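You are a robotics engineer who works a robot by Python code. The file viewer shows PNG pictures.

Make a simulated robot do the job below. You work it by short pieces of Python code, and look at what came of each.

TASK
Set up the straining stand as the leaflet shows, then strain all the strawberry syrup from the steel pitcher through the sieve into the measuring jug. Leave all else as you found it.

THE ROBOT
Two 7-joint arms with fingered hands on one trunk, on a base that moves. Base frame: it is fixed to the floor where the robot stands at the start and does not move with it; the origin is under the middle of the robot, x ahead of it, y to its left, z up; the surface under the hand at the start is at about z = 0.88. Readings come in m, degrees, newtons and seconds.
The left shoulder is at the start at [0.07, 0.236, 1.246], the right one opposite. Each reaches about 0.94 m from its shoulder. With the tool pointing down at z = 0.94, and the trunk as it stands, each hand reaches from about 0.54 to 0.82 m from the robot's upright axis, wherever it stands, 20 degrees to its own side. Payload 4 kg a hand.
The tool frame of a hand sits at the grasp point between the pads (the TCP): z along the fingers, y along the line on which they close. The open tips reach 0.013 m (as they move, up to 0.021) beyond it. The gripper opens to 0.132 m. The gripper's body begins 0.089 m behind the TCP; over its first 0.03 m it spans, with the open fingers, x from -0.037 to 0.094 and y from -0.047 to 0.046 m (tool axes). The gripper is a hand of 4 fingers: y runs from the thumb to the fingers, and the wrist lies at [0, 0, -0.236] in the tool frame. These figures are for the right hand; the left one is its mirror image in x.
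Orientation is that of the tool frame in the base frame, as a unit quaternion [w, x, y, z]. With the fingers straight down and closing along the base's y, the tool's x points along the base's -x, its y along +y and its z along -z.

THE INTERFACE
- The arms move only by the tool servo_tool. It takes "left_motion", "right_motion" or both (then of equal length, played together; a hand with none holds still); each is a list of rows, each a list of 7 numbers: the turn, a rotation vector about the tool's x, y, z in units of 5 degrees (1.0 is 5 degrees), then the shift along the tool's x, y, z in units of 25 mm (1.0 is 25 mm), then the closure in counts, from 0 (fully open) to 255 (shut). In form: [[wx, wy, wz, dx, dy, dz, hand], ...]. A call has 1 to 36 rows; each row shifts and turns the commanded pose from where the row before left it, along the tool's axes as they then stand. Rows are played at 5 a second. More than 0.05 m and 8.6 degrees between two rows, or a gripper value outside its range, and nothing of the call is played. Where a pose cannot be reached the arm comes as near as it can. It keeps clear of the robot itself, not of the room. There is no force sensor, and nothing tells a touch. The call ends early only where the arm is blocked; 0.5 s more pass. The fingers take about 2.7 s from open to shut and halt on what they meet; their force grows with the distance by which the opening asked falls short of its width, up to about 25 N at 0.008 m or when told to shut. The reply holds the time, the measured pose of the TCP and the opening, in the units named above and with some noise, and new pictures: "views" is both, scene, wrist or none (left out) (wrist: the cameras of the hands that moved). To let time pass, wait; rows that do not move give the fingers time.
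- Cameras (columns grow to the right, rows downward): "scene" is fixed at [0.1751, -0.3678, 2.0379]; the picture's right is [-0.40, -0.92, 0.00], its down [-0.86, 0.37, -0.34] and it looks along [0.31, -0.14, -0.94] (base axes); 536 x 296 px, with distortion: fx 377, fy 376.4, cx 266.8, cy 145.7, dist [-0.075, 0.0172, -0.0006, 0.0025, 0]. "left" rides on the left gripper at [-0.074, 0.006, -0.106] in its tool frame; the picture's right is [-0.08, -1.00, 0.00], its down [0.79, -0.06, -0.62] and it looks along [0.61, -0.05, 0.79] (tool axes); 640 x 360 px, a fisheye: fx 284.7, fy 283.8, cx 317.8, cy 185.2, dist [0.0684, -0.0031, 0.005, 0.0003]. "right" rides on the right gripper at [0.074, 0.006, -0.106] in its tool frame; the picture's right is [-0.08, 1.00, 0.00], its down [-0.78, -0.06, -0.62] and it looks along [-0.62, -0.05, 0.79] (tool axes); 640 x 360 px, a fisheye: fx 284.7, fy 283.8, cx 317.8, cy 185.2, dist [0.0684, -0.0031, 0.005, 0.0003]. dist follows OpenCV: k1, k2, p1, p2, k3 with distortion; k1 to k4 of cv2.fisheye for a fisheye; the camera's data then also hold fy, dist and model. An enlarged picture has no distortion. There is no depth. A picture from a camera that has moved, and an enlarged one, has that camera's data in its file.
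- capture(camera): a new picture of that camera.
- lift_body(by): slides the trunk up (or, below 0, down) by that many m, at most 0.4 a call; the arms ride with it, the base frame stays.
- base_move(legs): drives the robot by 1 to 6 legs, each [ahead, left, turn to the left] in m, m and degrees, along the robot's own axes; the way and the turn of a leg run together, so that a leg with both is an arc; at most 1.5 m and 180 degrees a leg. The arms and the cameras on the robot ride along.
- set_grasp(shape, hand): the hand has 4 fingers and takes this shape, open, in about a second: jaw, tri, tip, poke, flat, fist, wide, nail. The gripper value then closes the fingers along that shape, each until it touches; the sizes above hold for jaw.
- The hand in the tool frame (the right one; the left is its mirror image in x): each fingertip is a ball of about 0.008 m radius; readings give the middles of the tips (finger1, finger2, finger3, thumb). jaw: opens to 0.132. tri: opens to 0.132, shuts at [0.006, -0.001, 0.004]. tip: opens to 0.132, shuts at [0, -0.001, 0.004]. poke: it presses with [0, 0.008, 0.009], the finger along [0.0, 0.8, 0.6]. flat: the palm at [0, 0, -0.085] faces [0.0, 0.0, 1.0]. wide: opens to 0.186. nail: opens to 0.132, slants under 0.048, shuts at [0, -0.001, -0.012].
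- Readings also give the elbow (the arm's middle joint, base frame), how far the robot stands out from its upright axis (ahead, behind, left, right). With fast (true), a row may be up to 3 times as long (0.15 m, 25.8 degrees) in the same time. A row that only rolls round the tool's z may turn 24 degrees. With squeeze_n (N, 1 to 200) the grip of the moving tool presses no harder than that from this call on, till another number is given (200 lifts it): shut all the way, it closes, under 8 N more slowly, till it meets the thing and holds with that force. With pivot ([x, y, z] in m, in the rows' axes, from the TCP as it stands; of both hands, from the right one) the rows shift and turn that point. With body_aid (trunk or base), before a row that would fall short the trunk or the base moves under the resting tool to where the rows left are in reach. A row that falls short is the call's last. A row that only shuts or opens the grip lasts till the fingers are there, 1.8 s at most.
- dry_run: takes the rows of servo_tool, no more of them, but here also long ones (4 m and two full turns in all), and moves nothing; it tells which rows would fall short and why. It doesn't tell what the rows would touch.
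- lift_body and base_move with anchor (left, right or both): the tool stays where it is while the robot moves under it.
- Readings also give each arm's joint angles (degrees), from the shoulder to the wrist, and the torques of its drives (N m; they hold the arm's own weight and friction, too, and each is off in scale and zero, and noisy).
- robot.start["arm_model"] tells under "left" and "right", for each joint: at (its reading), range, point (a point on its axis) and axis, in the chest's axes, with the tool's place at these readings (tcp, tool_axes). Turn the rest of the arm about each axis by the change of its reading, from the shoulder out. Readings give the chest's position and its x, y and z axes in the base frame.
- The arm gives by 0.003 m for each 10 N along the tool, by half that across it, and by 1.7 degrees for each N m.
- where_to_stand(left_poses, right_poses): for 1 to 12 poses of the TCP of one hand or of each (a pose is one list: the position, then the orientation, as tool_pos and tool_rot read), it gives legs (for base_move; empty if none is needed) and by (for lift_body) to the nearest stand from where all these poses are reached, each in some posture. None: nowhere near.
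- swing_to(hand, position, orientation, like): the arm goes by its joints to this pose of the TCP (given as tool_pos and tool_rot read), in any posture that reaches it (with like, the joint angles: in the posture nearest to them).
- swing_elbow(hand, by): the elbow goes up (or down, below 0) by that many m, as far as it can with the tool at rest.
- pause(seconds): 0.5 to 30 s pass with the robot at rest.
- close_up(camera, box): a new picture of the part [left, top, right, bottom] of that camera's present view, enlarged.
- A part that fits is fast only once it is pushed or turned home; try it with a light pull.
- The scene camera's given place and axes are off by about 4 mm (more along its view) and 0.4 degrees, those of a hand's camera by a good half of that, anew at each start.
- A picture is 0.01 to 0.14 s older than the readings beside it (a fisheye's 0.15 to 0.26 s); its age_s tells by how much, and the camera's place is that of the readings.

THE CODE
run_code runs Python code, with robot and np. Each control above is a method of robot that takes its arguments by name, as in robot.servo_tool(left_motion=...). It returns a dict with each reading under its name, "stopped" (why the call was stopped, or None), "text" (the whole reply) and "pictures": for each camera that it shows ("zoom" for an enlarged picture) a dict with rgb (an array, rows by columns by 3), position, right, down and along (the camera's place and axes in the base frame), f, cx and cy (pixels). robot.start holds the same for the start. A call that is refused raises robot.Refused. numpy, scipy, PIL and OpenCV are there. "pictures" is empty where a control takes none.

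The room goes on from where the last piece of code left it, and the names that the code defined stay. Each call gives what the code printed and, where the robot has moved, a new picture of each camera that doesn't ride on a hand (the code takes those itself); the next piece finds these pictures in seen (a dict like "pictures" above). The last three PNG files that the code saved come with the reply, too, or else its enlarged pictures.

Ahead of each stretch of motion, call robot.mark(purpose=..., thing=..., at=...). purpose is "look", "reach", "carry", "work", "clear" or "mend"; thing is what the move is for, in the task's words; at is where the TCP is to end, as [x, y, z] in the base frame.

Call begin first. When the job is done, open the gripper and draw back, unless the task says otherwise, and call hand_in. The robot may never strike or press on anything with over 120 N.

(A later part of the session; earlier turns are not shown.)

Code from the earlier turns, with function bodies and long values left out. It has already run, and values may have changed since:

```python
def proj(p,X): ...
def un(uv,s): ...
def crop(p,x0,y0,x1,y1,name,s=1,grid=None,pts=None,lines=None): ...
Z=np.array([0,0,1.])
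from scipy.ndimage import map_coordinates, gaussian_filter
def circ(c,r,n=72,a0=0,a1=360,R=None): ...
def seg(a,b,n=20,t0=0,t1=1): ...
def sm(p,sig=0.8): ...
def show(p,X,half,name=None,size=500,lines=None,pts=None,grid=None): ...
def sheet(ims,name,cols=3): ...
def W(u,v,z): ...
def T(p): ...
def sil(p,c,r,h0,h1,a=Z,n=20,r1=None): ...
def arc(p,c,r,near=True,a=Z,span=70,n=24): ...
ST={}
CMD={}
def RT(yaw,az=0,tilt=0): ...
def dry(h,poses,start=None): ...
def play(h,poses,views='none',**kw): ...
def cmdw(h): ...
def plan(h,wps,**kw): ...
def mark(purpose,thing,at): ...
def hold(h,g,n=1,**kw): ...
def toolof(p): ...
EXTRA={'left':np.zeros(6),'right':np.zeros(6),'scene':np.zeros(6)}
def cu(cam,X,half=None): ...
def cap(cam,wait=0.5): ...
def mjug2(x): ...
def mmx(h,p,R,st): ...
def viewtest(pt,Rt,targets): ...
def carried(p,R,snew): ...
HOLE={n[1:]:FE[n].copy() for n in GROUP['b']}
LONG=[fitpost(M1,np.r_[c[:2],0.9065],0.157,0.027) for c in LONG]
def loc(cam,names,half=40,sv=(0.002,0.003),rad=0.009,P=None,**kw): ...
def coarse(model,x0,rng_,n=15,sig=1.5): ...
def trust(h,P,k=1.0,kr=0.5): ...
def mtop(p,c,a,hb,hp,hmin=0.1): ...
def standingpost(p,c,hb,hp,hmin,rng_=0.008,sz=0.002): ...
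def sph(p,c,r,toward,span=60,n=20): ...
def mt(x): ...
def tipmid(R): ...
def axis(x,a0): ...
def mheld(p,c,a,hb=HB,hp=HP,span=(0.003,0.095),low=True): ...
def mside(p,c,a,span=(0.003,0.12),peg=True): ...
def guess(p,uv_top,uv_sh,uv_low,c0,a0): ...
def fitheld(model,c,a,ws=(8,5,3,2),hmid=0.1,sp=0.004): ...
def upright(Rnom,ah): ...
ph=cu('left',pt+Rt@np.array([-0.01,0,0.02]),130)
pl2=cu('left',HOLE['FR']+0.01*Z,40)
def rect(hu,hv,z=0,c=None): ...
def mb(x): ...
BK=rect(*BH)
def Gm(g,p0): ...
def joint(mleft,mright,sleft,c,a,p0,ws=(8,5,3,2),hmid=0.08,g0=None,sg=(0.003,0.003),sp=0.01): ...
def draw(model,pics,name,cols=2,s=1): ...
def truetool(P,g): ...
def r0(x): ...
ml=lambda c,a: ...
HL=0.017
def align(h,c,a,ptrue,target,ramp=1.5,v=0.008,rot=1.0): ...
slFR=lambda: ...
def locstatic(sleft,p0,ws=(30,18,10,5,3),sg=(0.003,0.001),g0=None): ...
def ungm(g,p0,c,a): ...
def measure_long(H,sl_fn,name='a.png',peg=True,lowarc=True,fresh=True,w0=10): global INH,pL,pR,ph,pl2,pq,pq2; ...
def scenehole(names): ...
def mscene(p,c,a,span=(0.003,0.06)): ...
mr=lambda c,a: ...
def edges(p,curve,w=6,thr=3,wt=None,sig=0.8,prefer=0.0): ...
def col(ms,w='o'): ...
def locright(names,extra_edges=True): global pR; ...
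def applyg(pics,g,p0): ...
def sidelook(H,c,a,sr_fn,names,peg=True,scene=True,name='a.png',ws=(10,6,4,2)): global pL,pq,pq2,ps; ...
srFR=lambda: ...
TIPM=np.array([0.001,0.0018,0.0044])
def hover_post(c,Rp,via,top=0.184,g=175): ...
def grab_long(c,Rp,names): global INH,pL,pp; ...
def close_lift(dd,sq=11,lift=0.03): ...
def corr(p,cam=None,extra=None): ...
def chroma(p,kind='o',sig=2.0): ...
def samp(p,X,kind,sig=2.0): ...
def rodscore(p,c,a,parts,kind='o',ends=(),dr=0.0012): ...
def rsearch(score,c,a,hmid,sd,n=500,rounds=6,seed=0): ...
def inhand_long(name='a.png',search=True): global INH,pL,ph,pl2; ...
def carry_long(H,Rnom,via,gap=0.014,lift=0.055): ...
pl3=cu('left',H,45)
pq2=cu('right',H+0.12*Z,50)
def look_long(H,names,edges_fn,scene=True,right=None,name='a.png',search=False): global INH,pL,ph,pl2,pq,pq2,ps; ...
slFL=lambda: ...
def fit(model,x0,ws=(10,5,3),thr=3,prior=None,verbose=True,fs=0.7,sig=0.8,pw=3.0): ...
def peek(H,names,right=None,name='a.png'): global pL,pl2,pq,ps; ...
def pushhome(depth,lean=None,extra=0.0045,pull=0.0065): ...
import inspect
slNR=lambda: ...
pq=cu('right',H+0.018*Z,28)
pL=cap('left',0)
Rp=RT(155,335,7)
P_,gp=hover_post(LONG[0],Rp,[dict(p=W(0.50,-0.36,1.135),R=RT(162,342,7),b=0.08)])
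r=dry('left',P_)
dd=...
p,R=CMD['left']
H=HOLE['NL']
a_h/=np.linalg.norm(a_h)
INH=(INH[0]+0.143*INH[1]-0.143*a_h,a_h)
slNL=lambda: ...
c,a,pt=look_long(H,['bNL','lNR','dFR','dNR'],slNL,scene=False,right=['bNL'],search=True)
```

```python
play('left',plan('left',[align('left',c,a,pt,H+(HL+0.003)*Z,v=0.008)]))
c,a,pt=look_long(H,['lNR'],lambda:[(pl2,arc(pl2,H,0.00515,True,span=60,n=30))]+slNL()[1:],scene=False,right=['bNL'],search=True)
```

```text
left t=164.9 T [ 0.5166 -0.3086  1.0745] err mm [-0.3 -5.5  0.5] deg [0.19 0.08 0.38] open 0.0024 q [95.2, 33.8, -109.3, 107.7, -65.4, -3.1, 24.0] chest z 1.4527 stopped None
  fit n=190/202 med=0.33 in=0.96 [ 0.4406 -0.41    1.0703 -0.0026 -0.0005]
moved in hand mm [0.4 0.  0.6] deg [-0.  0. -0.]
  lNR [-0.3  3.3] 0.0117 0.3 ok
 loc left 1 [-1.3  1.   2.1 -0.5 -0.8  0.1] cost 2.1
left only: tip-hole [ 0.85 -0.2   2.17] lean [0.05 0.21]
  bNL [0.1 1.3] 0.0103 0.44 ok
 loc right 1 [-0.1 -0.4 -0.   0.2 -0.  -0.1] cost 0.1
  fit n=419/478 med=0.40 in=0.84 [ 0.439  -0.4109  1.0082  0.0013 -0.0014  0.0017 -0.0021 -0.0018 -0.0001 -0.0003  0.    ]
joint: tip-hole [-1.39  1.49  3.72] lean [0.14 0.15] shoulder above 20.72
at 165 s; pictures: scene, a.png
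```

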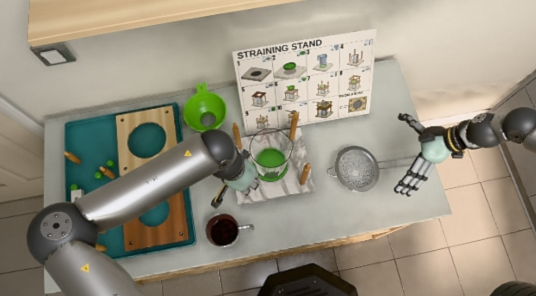

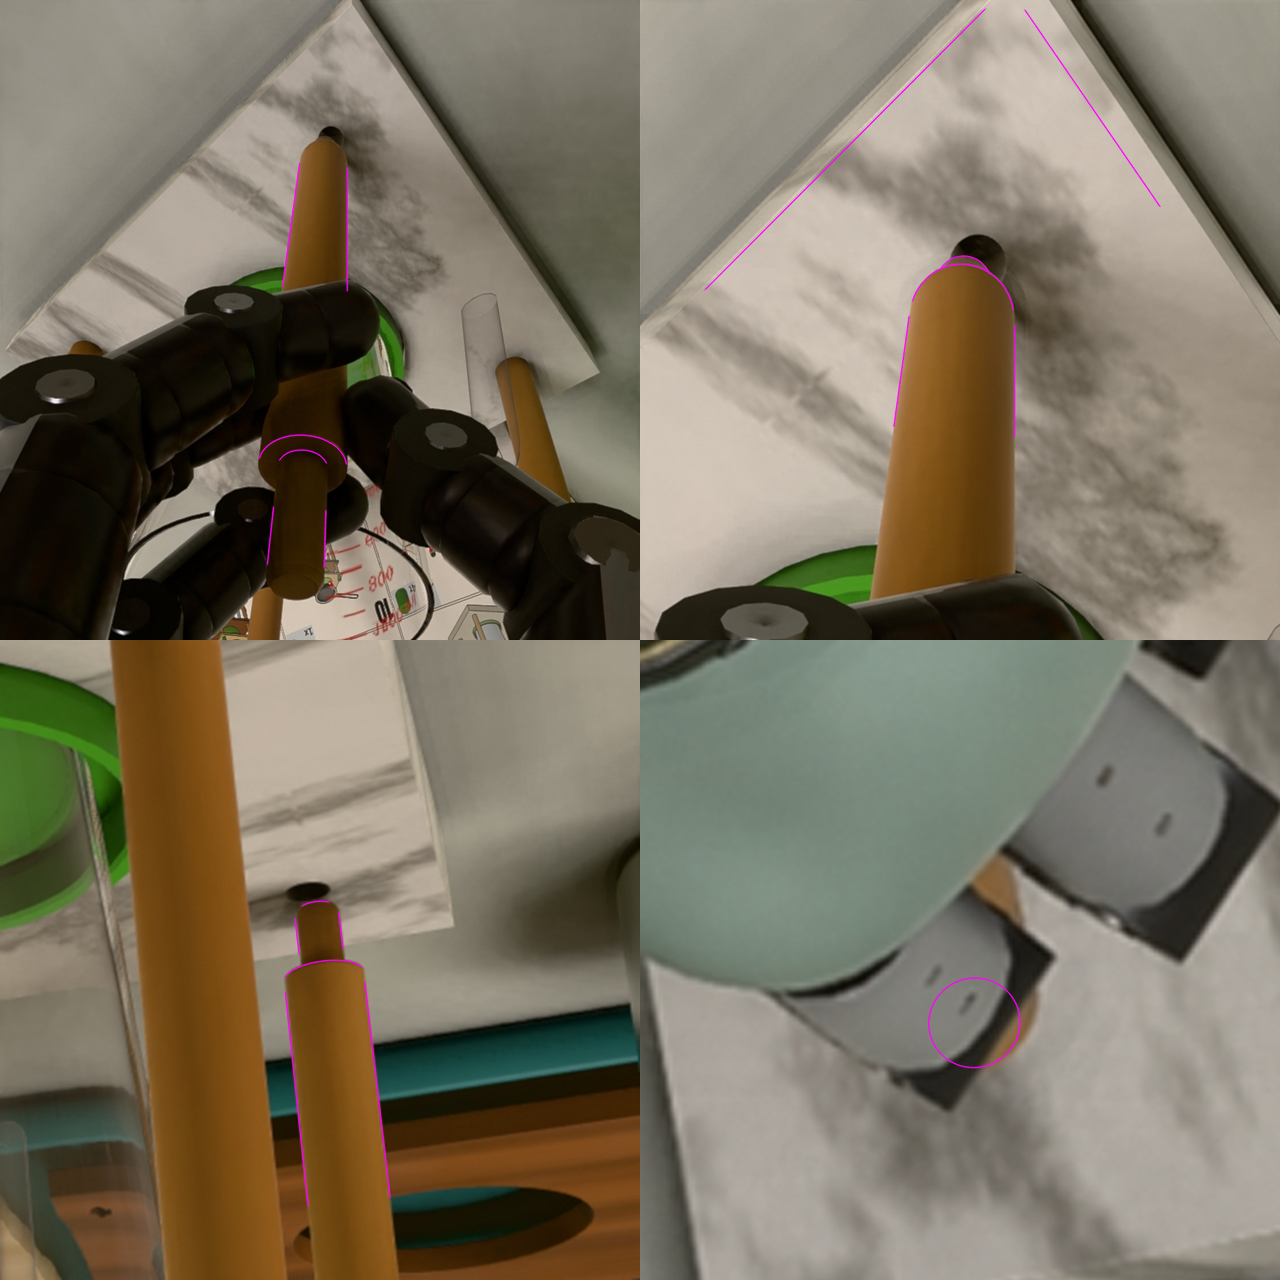

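```python
def look2(H,sl_fn,right,name='a.png',search=False):
    """left camera located on the hole's rim and base edges alone, then post from both hand cameras"""
    global pL,ph,pl2,pq,pq2
    EXTRA['left']=np.zeros(6); inhand_long(name=None,search=search); sl=sl_fn(); p0=pL['position'].copy()
    hl=lambda x:[(m[0],m[1]+np.r_[x,0])+tuple(m[2:]) for m in sl]
    x=coarse(hl,[0,0],0.008,41); g=locstatic(sl,p0,ws=(8,5,3,2),sg=(0.003,0.001),g0=np.r_[x,0,0,0,0]); applyg([pL,ph,pl2],g,p0)
    pt,Rt=toolof(pL); c,a=pt+Rt@INH[0],Rt@INH[1]; print('left only: tip-hole',(T(c-HL*a-H)*1000).round(2),'lean',np.degrees(T(a)[:2]).round(2))
    ml=lambda c,a:col(mheld(ph,c,a,span=(0.003,0.09),low=False)[:4])+mheld(ph,c,a,low=False)[4:6]+col([(pl2,s) for s in sil(pl2,c,0.009,0.003,0.045,a,n=24)]+[(pl2,arc(pl2,c+0.0002*a,0.0089,True,a,75,30))])
    locright(right); pq=cu('right',H+0.018*Z,28); pq2=cu('right',H+0.09*Z,70)
    mr=lambda c,a:col(mside(pq,c,a,(0.003,0.055))+[(pq2,s) for s in sil(pq2,c,0.009,0.04,0.115,a,n=30)])
    c,a,g,md=joint(ml,mr,sl,c,a,pL['position'],ws=(10,6,4,2),sg=(0.002,0.001))
    print('joint: tip-hole',(T(c-HL*a-H)*1000).round(2),'lean',np.degrees(T(a)[:2]).round(2),'shoulder above',round((c[2]-H[2])*1000,2))
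    sheet([crop(p,0,0,640,640,None,1,lines=[m[1] for m in md if m[0] is p]+([circ(H,0.00515)] if p is pq else [])) for p in (pl2,pq)],name,2)
    return c,a,truetool(pL,g)[0]
c,a,pt=look2(H,lambda:[(pl2,arc(pl2,H,0.00515,True,span=60,n=60))]+slNL()[1:],['bNL'])
```

```text
  fit n=190/202 med=0.33 in=0.96 [ 0.4407 -0.4101  1.0701  0.0004 -0.0007]
moved in hand mm [0.1 0.  0.2] deg [0. 0. 0.]
  fit n=111/120 med=0.18 in=0.95 [ 0.0022  0.0039 -0.0055  0.0002 -0.      0.    ]
left only: tip-hole [-1.26 -1.88  8.1 ] lean [0.08 0.15]
  bNL [0.1 1.3] 0.0103 0.44 ok
 loc right 1 [-0.1 -0.4 -0.   0.2 -0.  -0.1] cost 0.1
  fit n=450/508 med=0.31 in=0.87 [ 0.4381 -0.414   1.0137  0.0008 -0.0009  0.0003 -0.0002 -0.0012 -0.     -0.0001 -0.0001]
joint: tip-hole [-1.64 -1.66  9.18] lean [0.14 0.11] shoulder above 26.18
at 165 s; pictures: a.png
```

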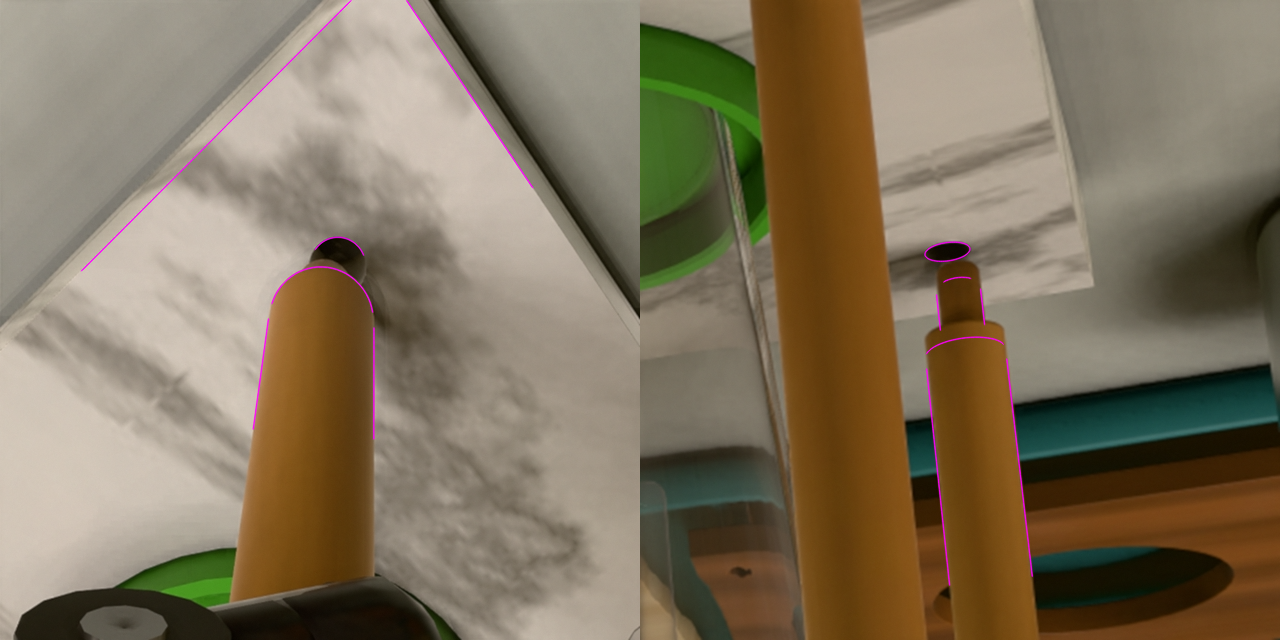

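```python
def escore(ms,sig=1.0):
    s=0
    for m in ms:
        p=m[0]; q=proj(p,m[1]); t=np.gradient(q,axis=0); t/=np.linalg.norm(t,axis=1)[:,None]+1e-12; n=np.stack([t[:,1],-t[:,0]],1); im=sm(p,sig)
        f=lambda q:np.stack([map_coordinates(im[...,i],[q[:,1],q[:,0]],order=1,mode='nearest') for i in range(3)],-1)
        s+=np.sqrt(np.linalg.norm(f(q+1.5*n)-f(q-1.5*n),axis=1)).mean()
    return s
def look2(H,sl_fn,right,name='a.png',search=False,peg=True):
    global pL,ph,pl2,pq,pq2
    EXTRA['left']=np.zeros(6); inhand_long(name=None,search=search); sl=sl_fn(); p0=pL['position'].copy()
    hl=lambda x:[(m[0],m[1]+np.r_[x,0])+tuple(m[2:]) for m in sl]
    x=coarse(hl,[0,0],0.008,41); g=locstatic(sl,p0,ws=(8,5,3,2),sg=(0.001,0.001),g0=np.r_[x,0,0,0,0]); applyg([pL,ph,pl2],g,p0)
    pt,Rt=toolof(pL); c,a=pt+Rt@INH[0],Rt@INH[1]
    ml=lambda c,a:col(mheld(ph,c,a,span=(0.003,0.09),low=False)[:4])+mheld(ph,c,a,low=False)[4:6]+col([(pl2,s) for s in sil(pl2,c,0.009,0.003,0.045,a,n=24)]+[(pl2,arc(pl2,c+0.0002*a,0.0089,True,a,75,30))])
    locright(right); pq=cu('right',H+0.018*Z,28); pq2=cu('right',H+0.09*Z,70)
    mr=lambda c,a:col(mside(pq,c,a,(0.003,0.055),peg)+[(pq2,s) for s in sil(pq2,c,0.009,0.04,0.115,a,n=30)])
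    e=un(pL['position']-H); ts=np.arange(-0.009,0.009,0.0002); t=ts[np.argmax([escore(mr(c+t*e,a)) for t in ts])]
    applyg([pL,ph,pl2],np.r_[-t*e,0,0,0],p0); c=c+t*e; print('along ray',round(t*1000,1),'tip-hole',(T(c-HL*a-H)*1000).round(2),'lean',np.degrees(T(a)[:2]).round(2))
    c,a,g,md=joint(ml,mr,sl,c,a,pL['position'],ws=(6,4,2),sg=(0.001,0.001))
    print('joint: tip-hole',(T(c-HL*a-H)*1000).round(2),'lean',np.degrees(T(a)[:2]).round(2),'shoulder above',round((c[2]-H[2])*1000,2))
    sheet([crop(p,0,0,640,640,None,1,lines=[m[1] for m in md if m[0] is p]+([circ(H,0.00515)] if p is pq else [])) for p in (pl2,pq)],name,2)
    return c,a,truetool(pL,g)[0]
c,a,pt=look2(H,lambda:[(pl2,arc(pl2,H,0.00515,True,span=60,n=60))]+slNL()[1:],['bNL'])
```

```text
fit n=191/202 med=0.29 in=0.96 [ 0.4407 -0.4103  1.07    0.0002 -0.0005]
moved in hand mm [ 0.1 -0.   0.2] deg [0. 0. 0.]
  fit n=61/120 med=0.25 in=0.77 [ 0.0011  0.0043 -0.0007  0.0012 -0.0003  0.0003]
  bNL [0.1 1.3] 0.0103 0.44 ok
 loc right 1 [-0.1 -0.4 -0.   0.2 -0.1 -0.1] cost 0.1
Traceback (most recent call last):
  File "code114", line 23, in <module>
    c,a,pt=look2(H,lambda:[(pl2,arc(pl2,H,0.00515,True,span=60,n=60))]+slNL()[1:],['bNL'])
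           ~~~~~^^^^^^^^^^^^^^^^^^^^^^^^^^^^^^^^^^^^^^^^^^^^^^^^^^^^^^^^^^^^^^^^^^^^^^^^^^
  File "code114", line 17, in look2
    e=un(pL['position']-H); ts=np.arange(-0.009,0.009,0.0002); t=ts[np.argmax([escore(mr(c+t*e,a)) for t in ts])]
TypeError: un() missing 1 required positional argument: 's'
at 165 s; pictures: 657_zoom.png, 658_zoom.png, 659_zoom.png
```

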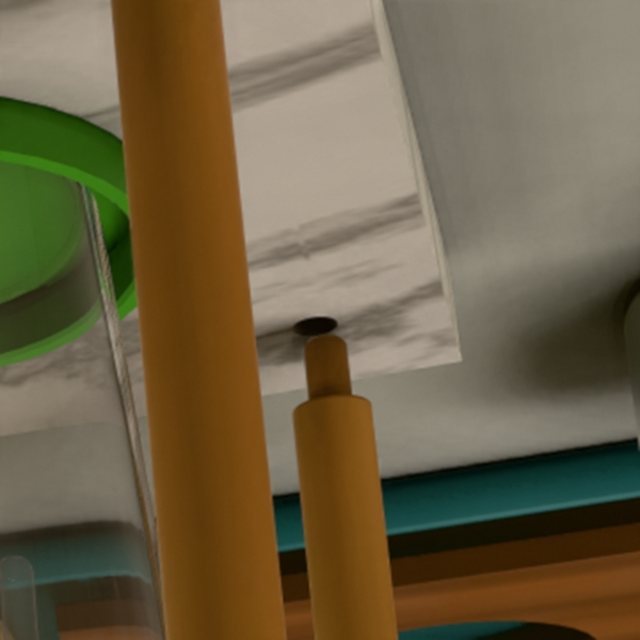

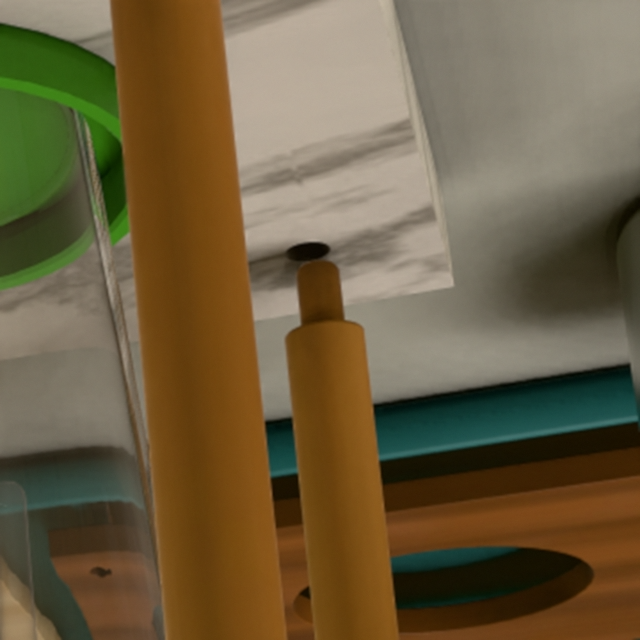

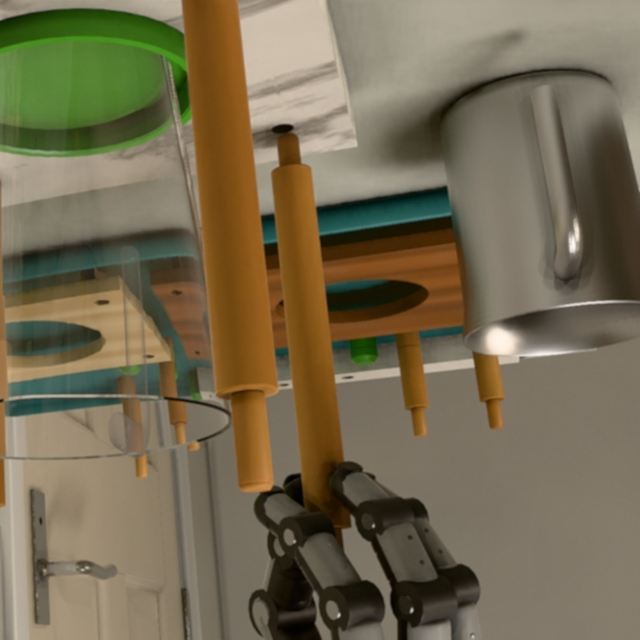

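```python
unit=lambda v:np.asarray(v,float)/np.linalg.norm(v)
src=inspect.getsource(look2).replace("e=un(","e=unit(")
exec(src)
c,a,pt=look2(H,lambda:[(pl2,arc(pl2,H,0.00515,True,span=65,n=90))],['bNL'])
```

```text
fit n=190/202 med=0.27 in=0.96 [ 0.4408 -0.4103  1.0699  0.0002 -0.0004]
moved in hand mm [0.1 0.  0.1] deg [0. 0. 0.]
  fit n=90/90 med=0.13 in=1.00 [ 0.0013  0.0047 -0.001   0.0013 -0.0003  0.0003]
  bNL [0.1 1.3] 0.0103 0.44 ok
 loc right 1 [-0.1 -0.4 -0.   0.2 -0.1 -0.1] cost 0.1
along ray 6.4 tip-hole [-1.68 -1.43  9.52] lean [0.11 0.17]
  fit n=422/478 med=0.22 in=0.89 [ 0.4382 -0.4139  1.014   0.0014 -0.0019  0.      0.     -0.0004  0.     -0.0001  0.    ]
joint: tip-hole [-1.71 -1.52  9.51] lean [0.22 0.08] shoulder above 26.51
at 165 s; pictures: a.png
```

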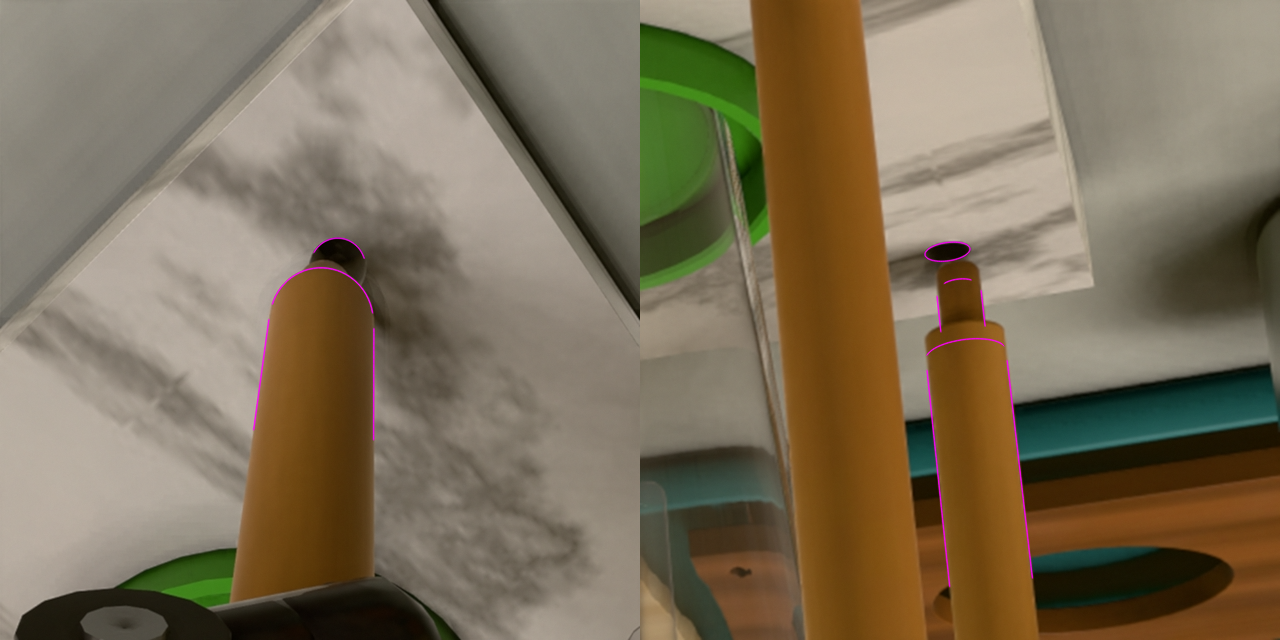

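```python
play('left',plan('left',[dict(d=W(0.0013,0.0019,-0.0035),v=0.004)]))
def quick(H,names,name='a.png',extra=[]):
    global pL,pq,pl3
    pL=cap('left'); pl3=cu('left',H+0.005*Z,30); locright(names); pq=cu('right',H+0.012*Z,20)
    sheet([crop(pl3,0,0,640,640,None,1,grid=40),crop(pq,0,0,640,640,None,1,grid=40,lines=[seg(H,H+0.06*Z)]+extra)],name,2)
quick(H,['bNL'],extra=[circ(H+0.002*Z,0.005),circ(H+0.019*Z,0.009)])
```

```text
left t=165.7 T [ 0.5173 -0.3078  1.0722] err mm [-0.8 -6.7  1.7] deg [0.19 0.08 0.38] open 0.0024 q [94.9, 33.8, -109.5, 107.2, -65.2, -3.2, 23.4] chest z 1.4527 stopped None
  bNL [-0.   1.3] 0.0103 0.24 ok
 loc right 1 [-0.2 -0.4 -0.   0.2 -0.1 -0.1] cost 0.1
at 166 s; pictures: scene, a.png
```

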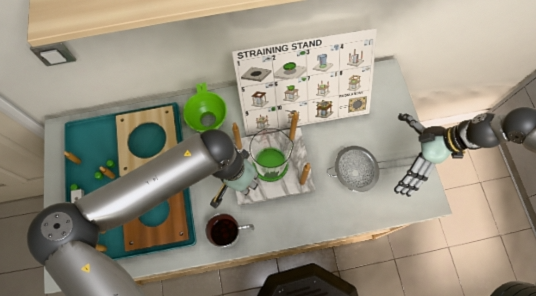

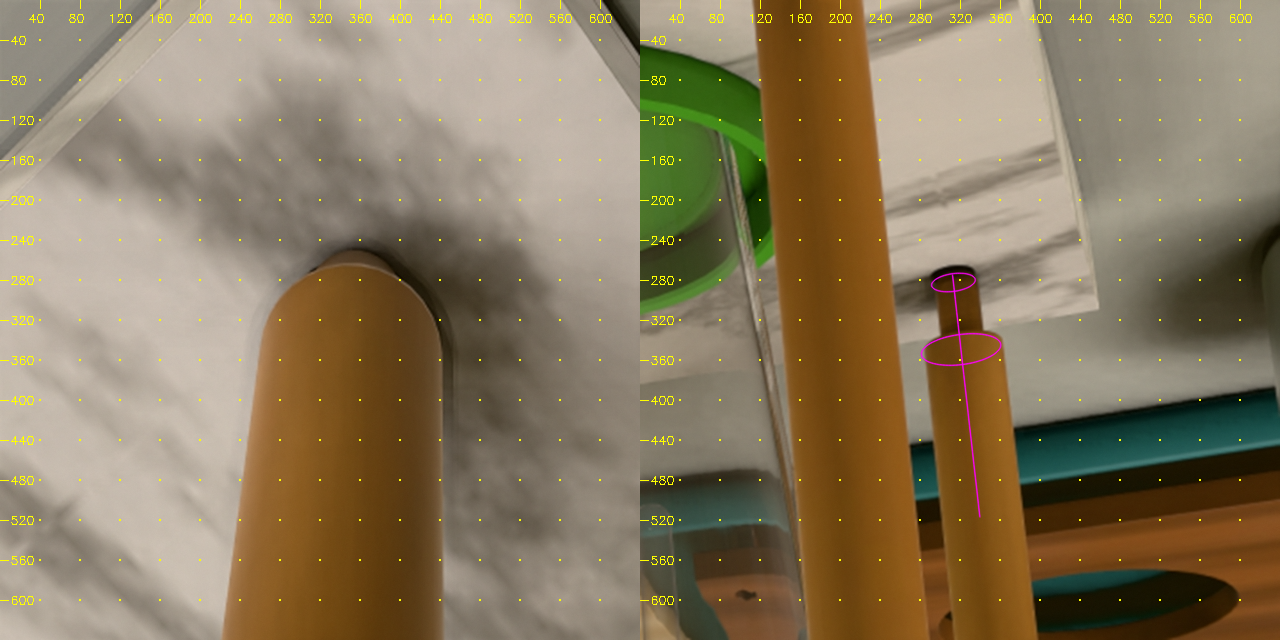

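```python
mark('work','long post',cmdw('left')[0]-0.019*Z)
play('left',plan('left',[dict(d=W(0.0005,0.0002,-0.001),v=0.003,b=0.0004),dict(d=-0.0065*Z,v=0.003)]))
quick(H,['bNL'],extra=[circ(H+0.011*Z,0.009)]); c,a=inhand_long(name=None,search=False); print(np.degrees(T(a)[:2]))
```

```text
left t=167.1 T [ 0.5198 -0.3079  1.0668] err mm [ 1.1 -6.9  3.8] deg [ 0.23 -0.18  0.24] open 0.0025 q [94.3, 33.6, -109.7, 106.6, -64.7, -3.7, 22.9] chest z 1.4527 stopped None
  bNL [0.2 1.8] 0.0103 0.23 ok
 loc right 1 [-0.  -0.5 -0.1  0.3 -0.  -0.1] cost 0.1
  fit n=166/202 med=0.41 in=0.78 [ 0.4452 -0.4096  1.0623  0.0082  0.0095]
moved in hand mm [ 0.1 -0.3 -0.1] deg [-0.2 -0.7 -0. ]
[0.3531 0.6269]
at 167 s; pictures: scene, a.png
```

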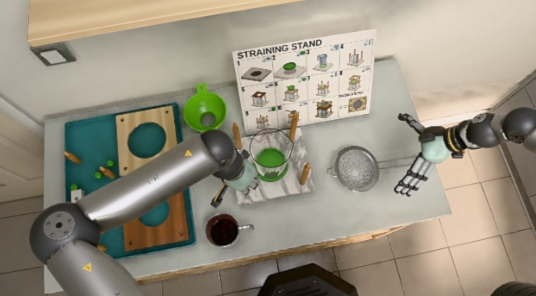

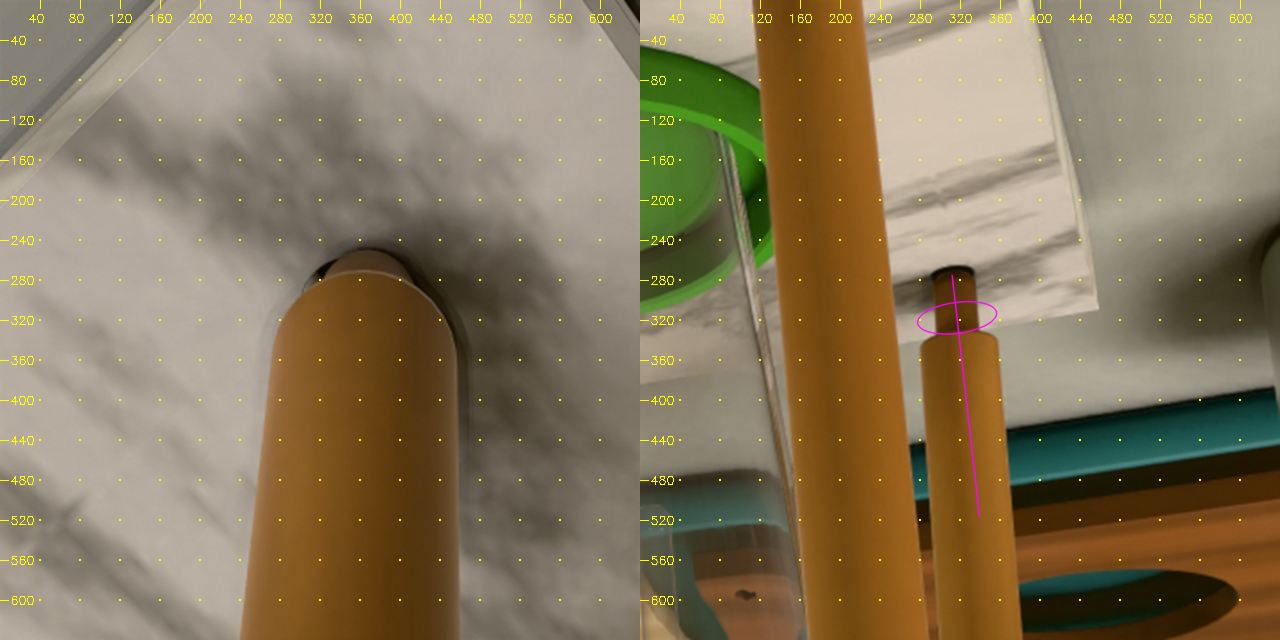

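```python
pL=cap('left'); pz=cu('left',H+0.002*Z,12); pq=cu('right',H+0.008*Z,12); ps=cu('scene',H+0.005*Z)
def gam(p,g=0.55):
    q=dict(p); q['rgb']=(255*(p['rgb']/255.)**g).astype(np.uint8); return q
sheet([crop(gam(pz),0,0,640,640,None,1,grid=40,lines=[circ(H,0.00515)]),crop(gam(pq),0,0,640,640,None,1,grid=40,lines=[circ(H,0.00515),circ(H+0.017*Z,0.009)]),show(ps,H,30,size=640,lines=[circ(H,0.00515),circ(H+0.017*Z,0.009)])],'a.png',2)
print(T(pz['position']-H),T(pq['position']-H),pz['f'],pq['f'])
```

```text
[-0.0617  0.0693  0.2553] [-0.0548 -0.5187  0.2359] 2387.5 2387.5
at 167 s; pictures: a.png
```

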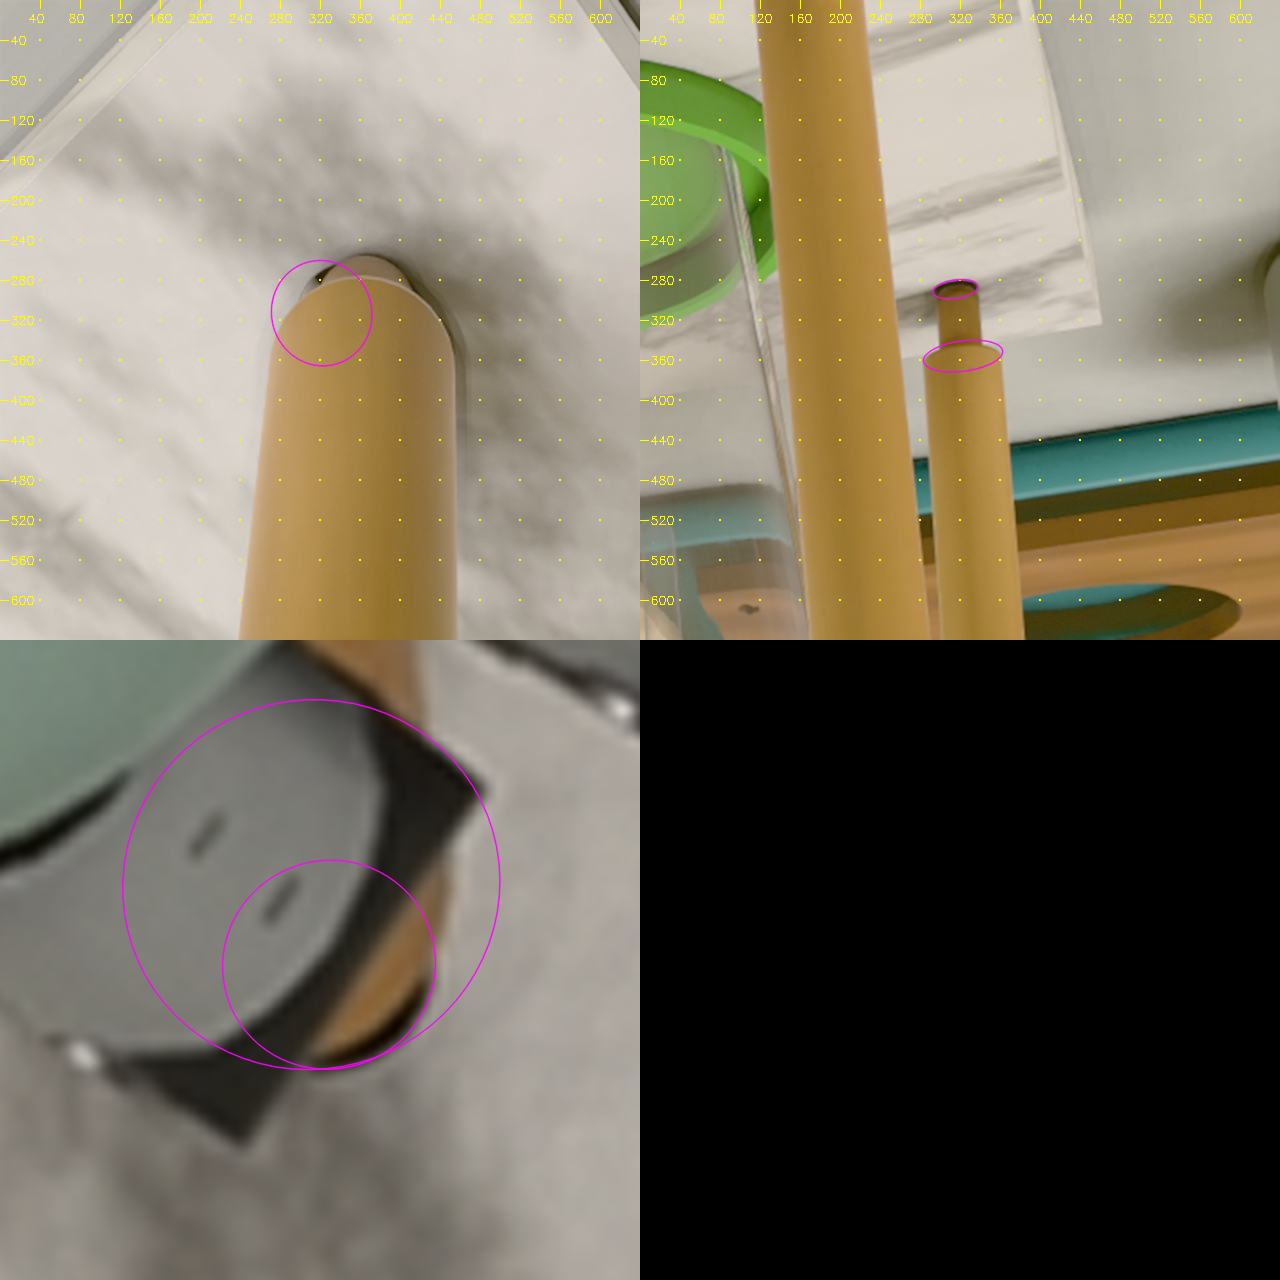

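```python
mark('mend','long post',cmdw('left')[0]+W(0,-0.0012,0.0085))
play('left',plan('left',[dict(d=W(0,-0.0003,0.0075),v=0.005,b=0.001),dict(d=W(0,-0.0009,0.0012),v=0.003)]))
def three(H,hsh,name='a.png'):
    global pL,pz,pq,ps
    pL=cap('left'); pz=cu('left',H+0.002*Z,12); pq=cu('right',H+0.008*Z,12); ps=cu('scene',H+0.005*Z)
    sheet([show(gam(pz),H,120,size=600),show(gam(pq),H+0.008*Z,75,size=600,lines=[circ(H,0.00515),circ(H+hsh*Z,0.009)]),show(ps,H,30,size=600,lines=[circ(H,0.00515),circ(H+hsh*Z,0.009)])],name,2)
three(H,0.018)
```

```text
left t=168.4 T [ 0.5174 -0.3083  1.0728] err mm [-1.2 -6.1  1.1] deg [0.08 0.11 0.22] open 0.0021 q [94.8, 33.7, -109.3, 107.0, -65.4, -3.2, 23.4] chest z 1.4527 stopped None
at 168 s; pictures: scene, a.png
```

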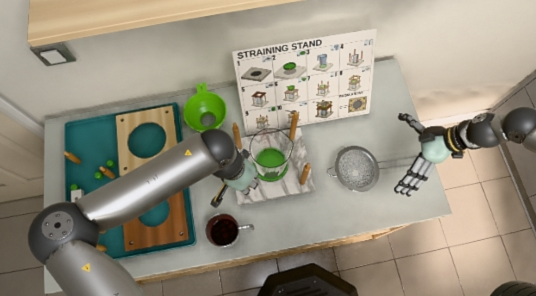

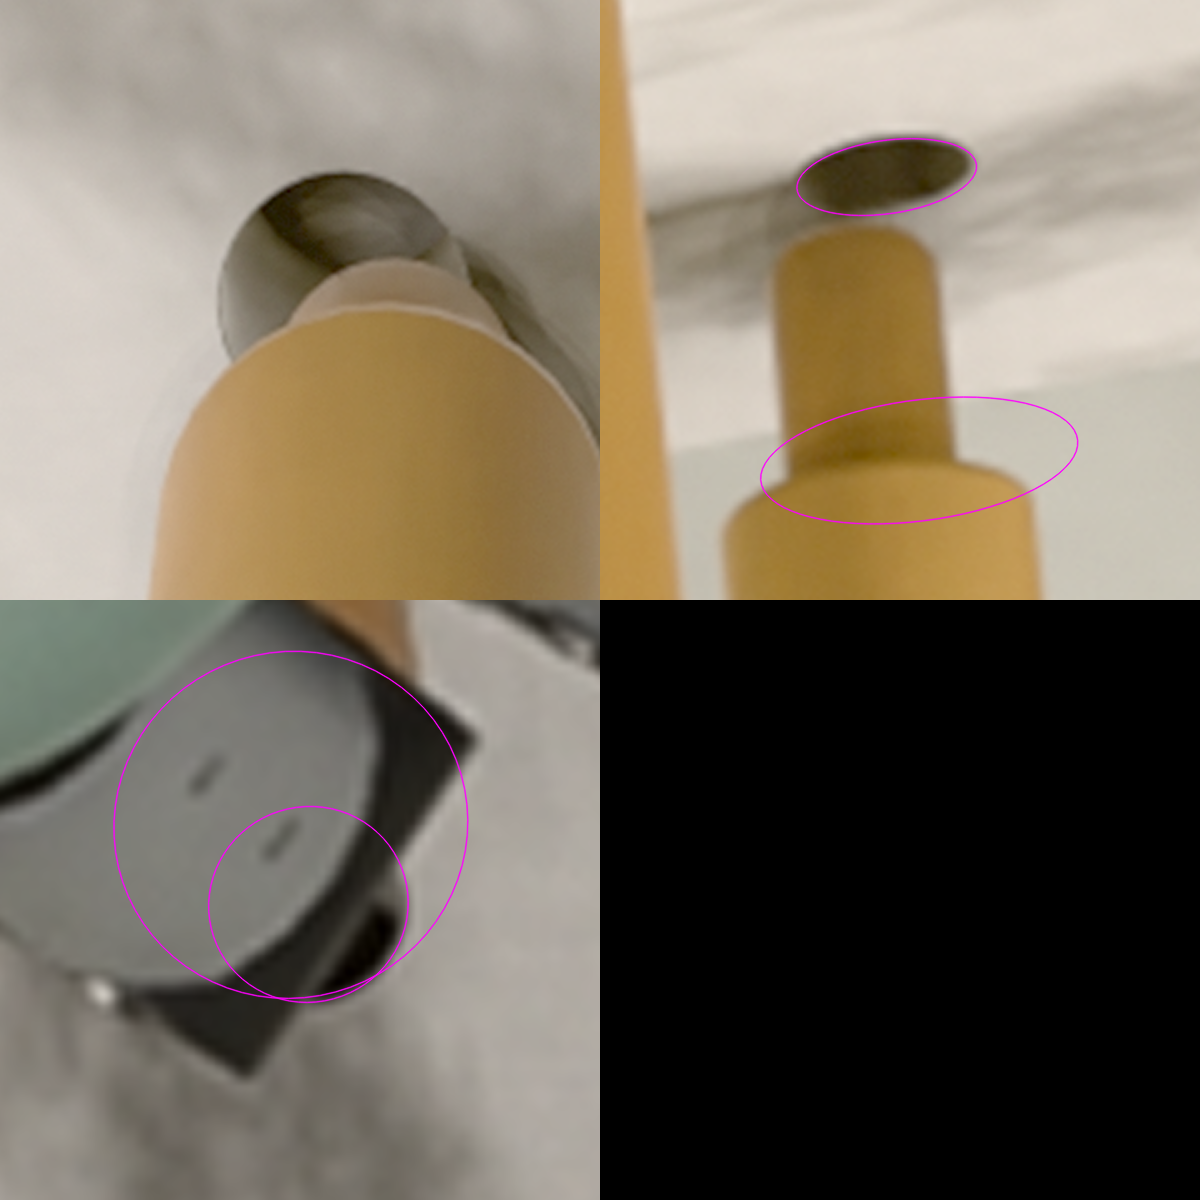

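```python
play('left',plan('left',[dict(d=W(-0.0028,0.0,-0.003),v=0.004)]))
three(H,0.0185)
```

```text
left t=169.1 T [ 0.5159 -0.3092  1.0701] err mm [ 0.  -7.   1.4] deg [0.08 0.11 0.22] open 0.0021 q [94.4, 33.8, -109.4, 107.4, -65.2, -3.7, 23.6] chest z 1.4527 stopped None
at 169 s; pictures: scene, a.png
```

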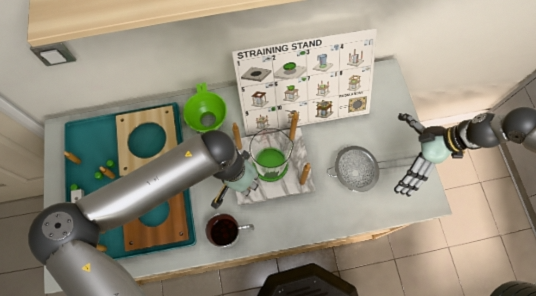

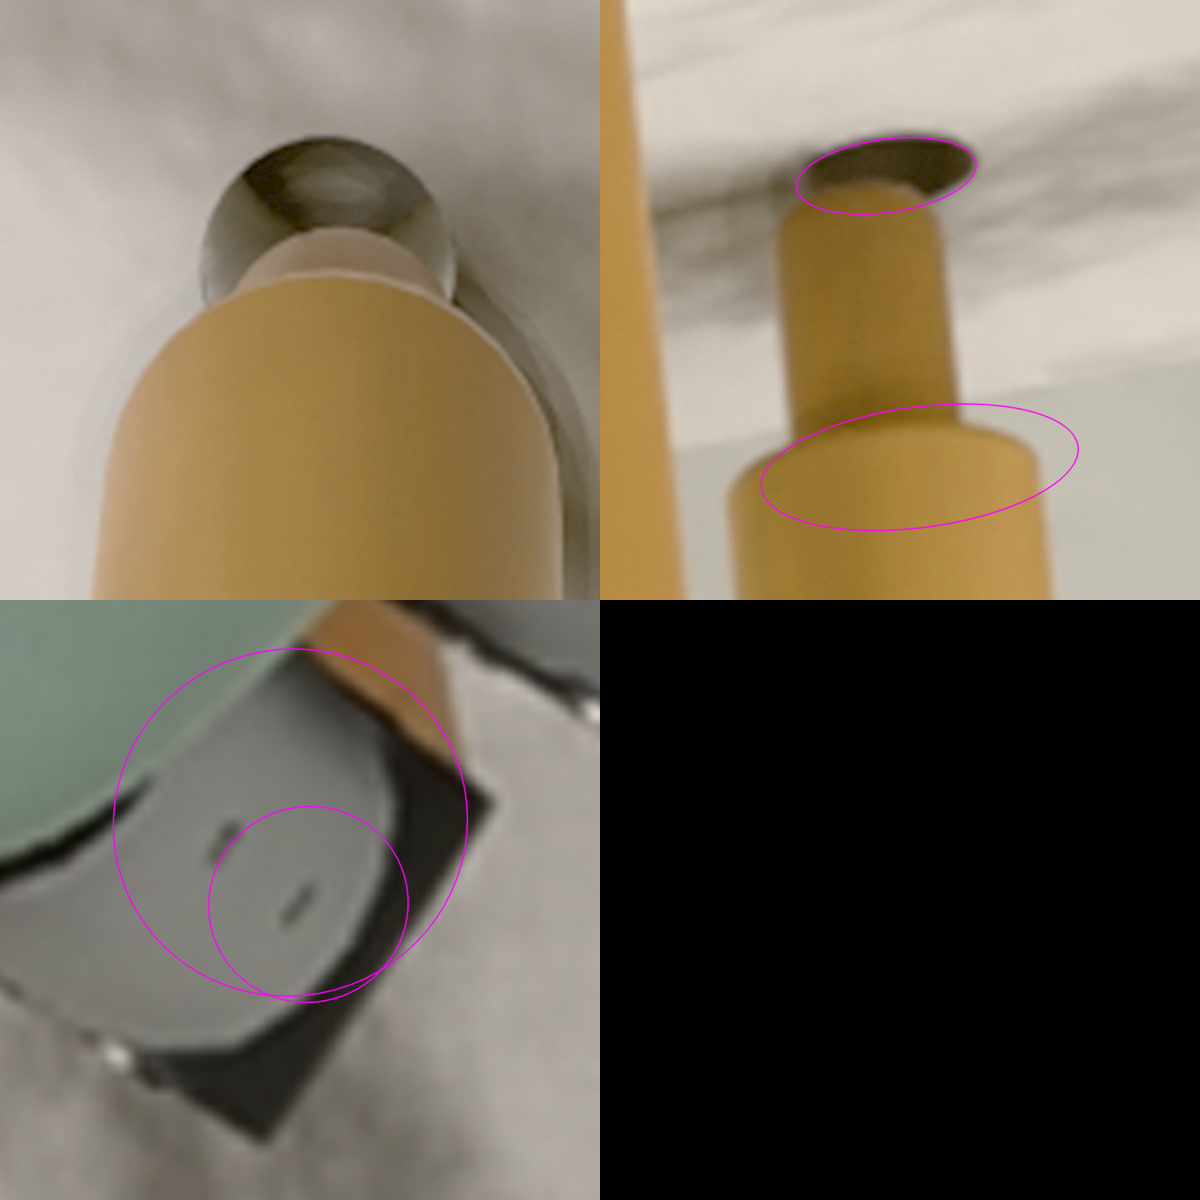

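```python
play('left',plan('left',[dict(d=W(-0.0018,0.0014,-0.002),v=0.004)]))
three(H,0.018)
```

```text
left t=169.7 T [ 0.5145 -0.3066  1.0675] err mm [ 0.4 -5.8  0.8] deg [0.08 0.11 0.22] open 0.0021 q [94.3, 34.0, -109.5, 107.6, -65.1, -4.0, 23.6] chest z 1.4527 stopped None
at 170 s; pictures: scene, a.png
```

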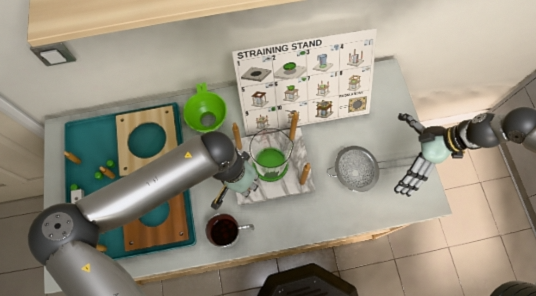

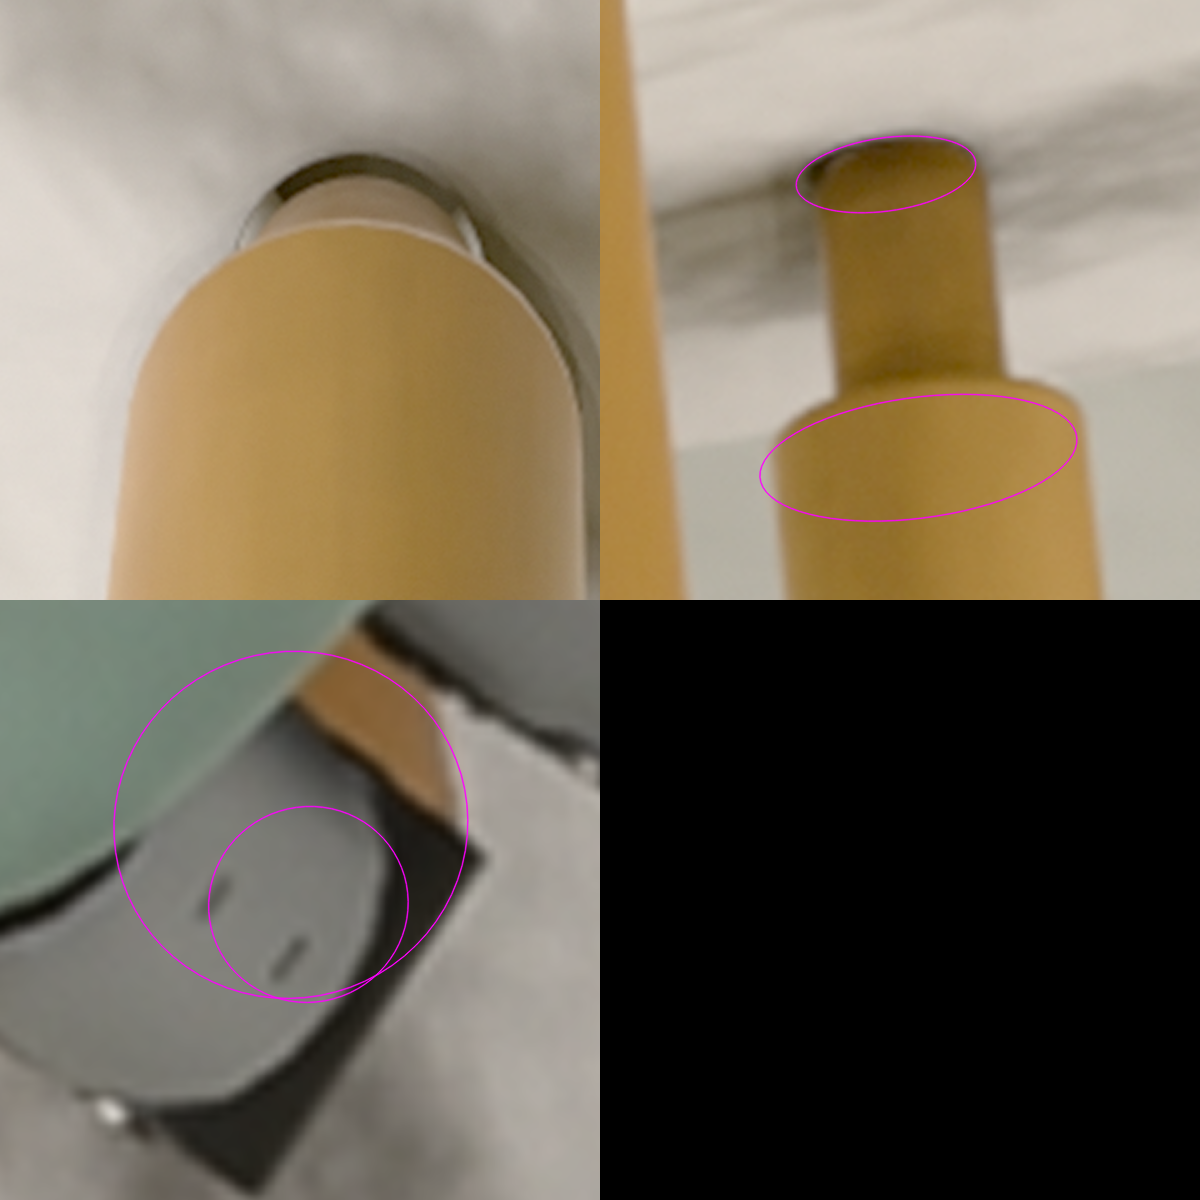

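```python
mark('work','long post',cmdw('left')[0]-0.017*Z)
play('left',plan('left',[dict(d=W(0.0005,-0.0008,-0.0003),v=0.002,b=0.0003),dict(d=W(0.0001,-0.0001,-0.004),v=0.002)]))
three(H,0.013)
```

```text
left t=171.1 T [ 0.5135 -0.3078  1.0623] err mm [-1.1 -6.2 -0.1] deg [0.08 0.11 0.22] open 0.0021 q [93.8, 33.8, -109.6, 107.3, -64.8, -4.4, 23.4] chest z 1.4527 stopped None
at 171 s; pictures: scene, a.png
```

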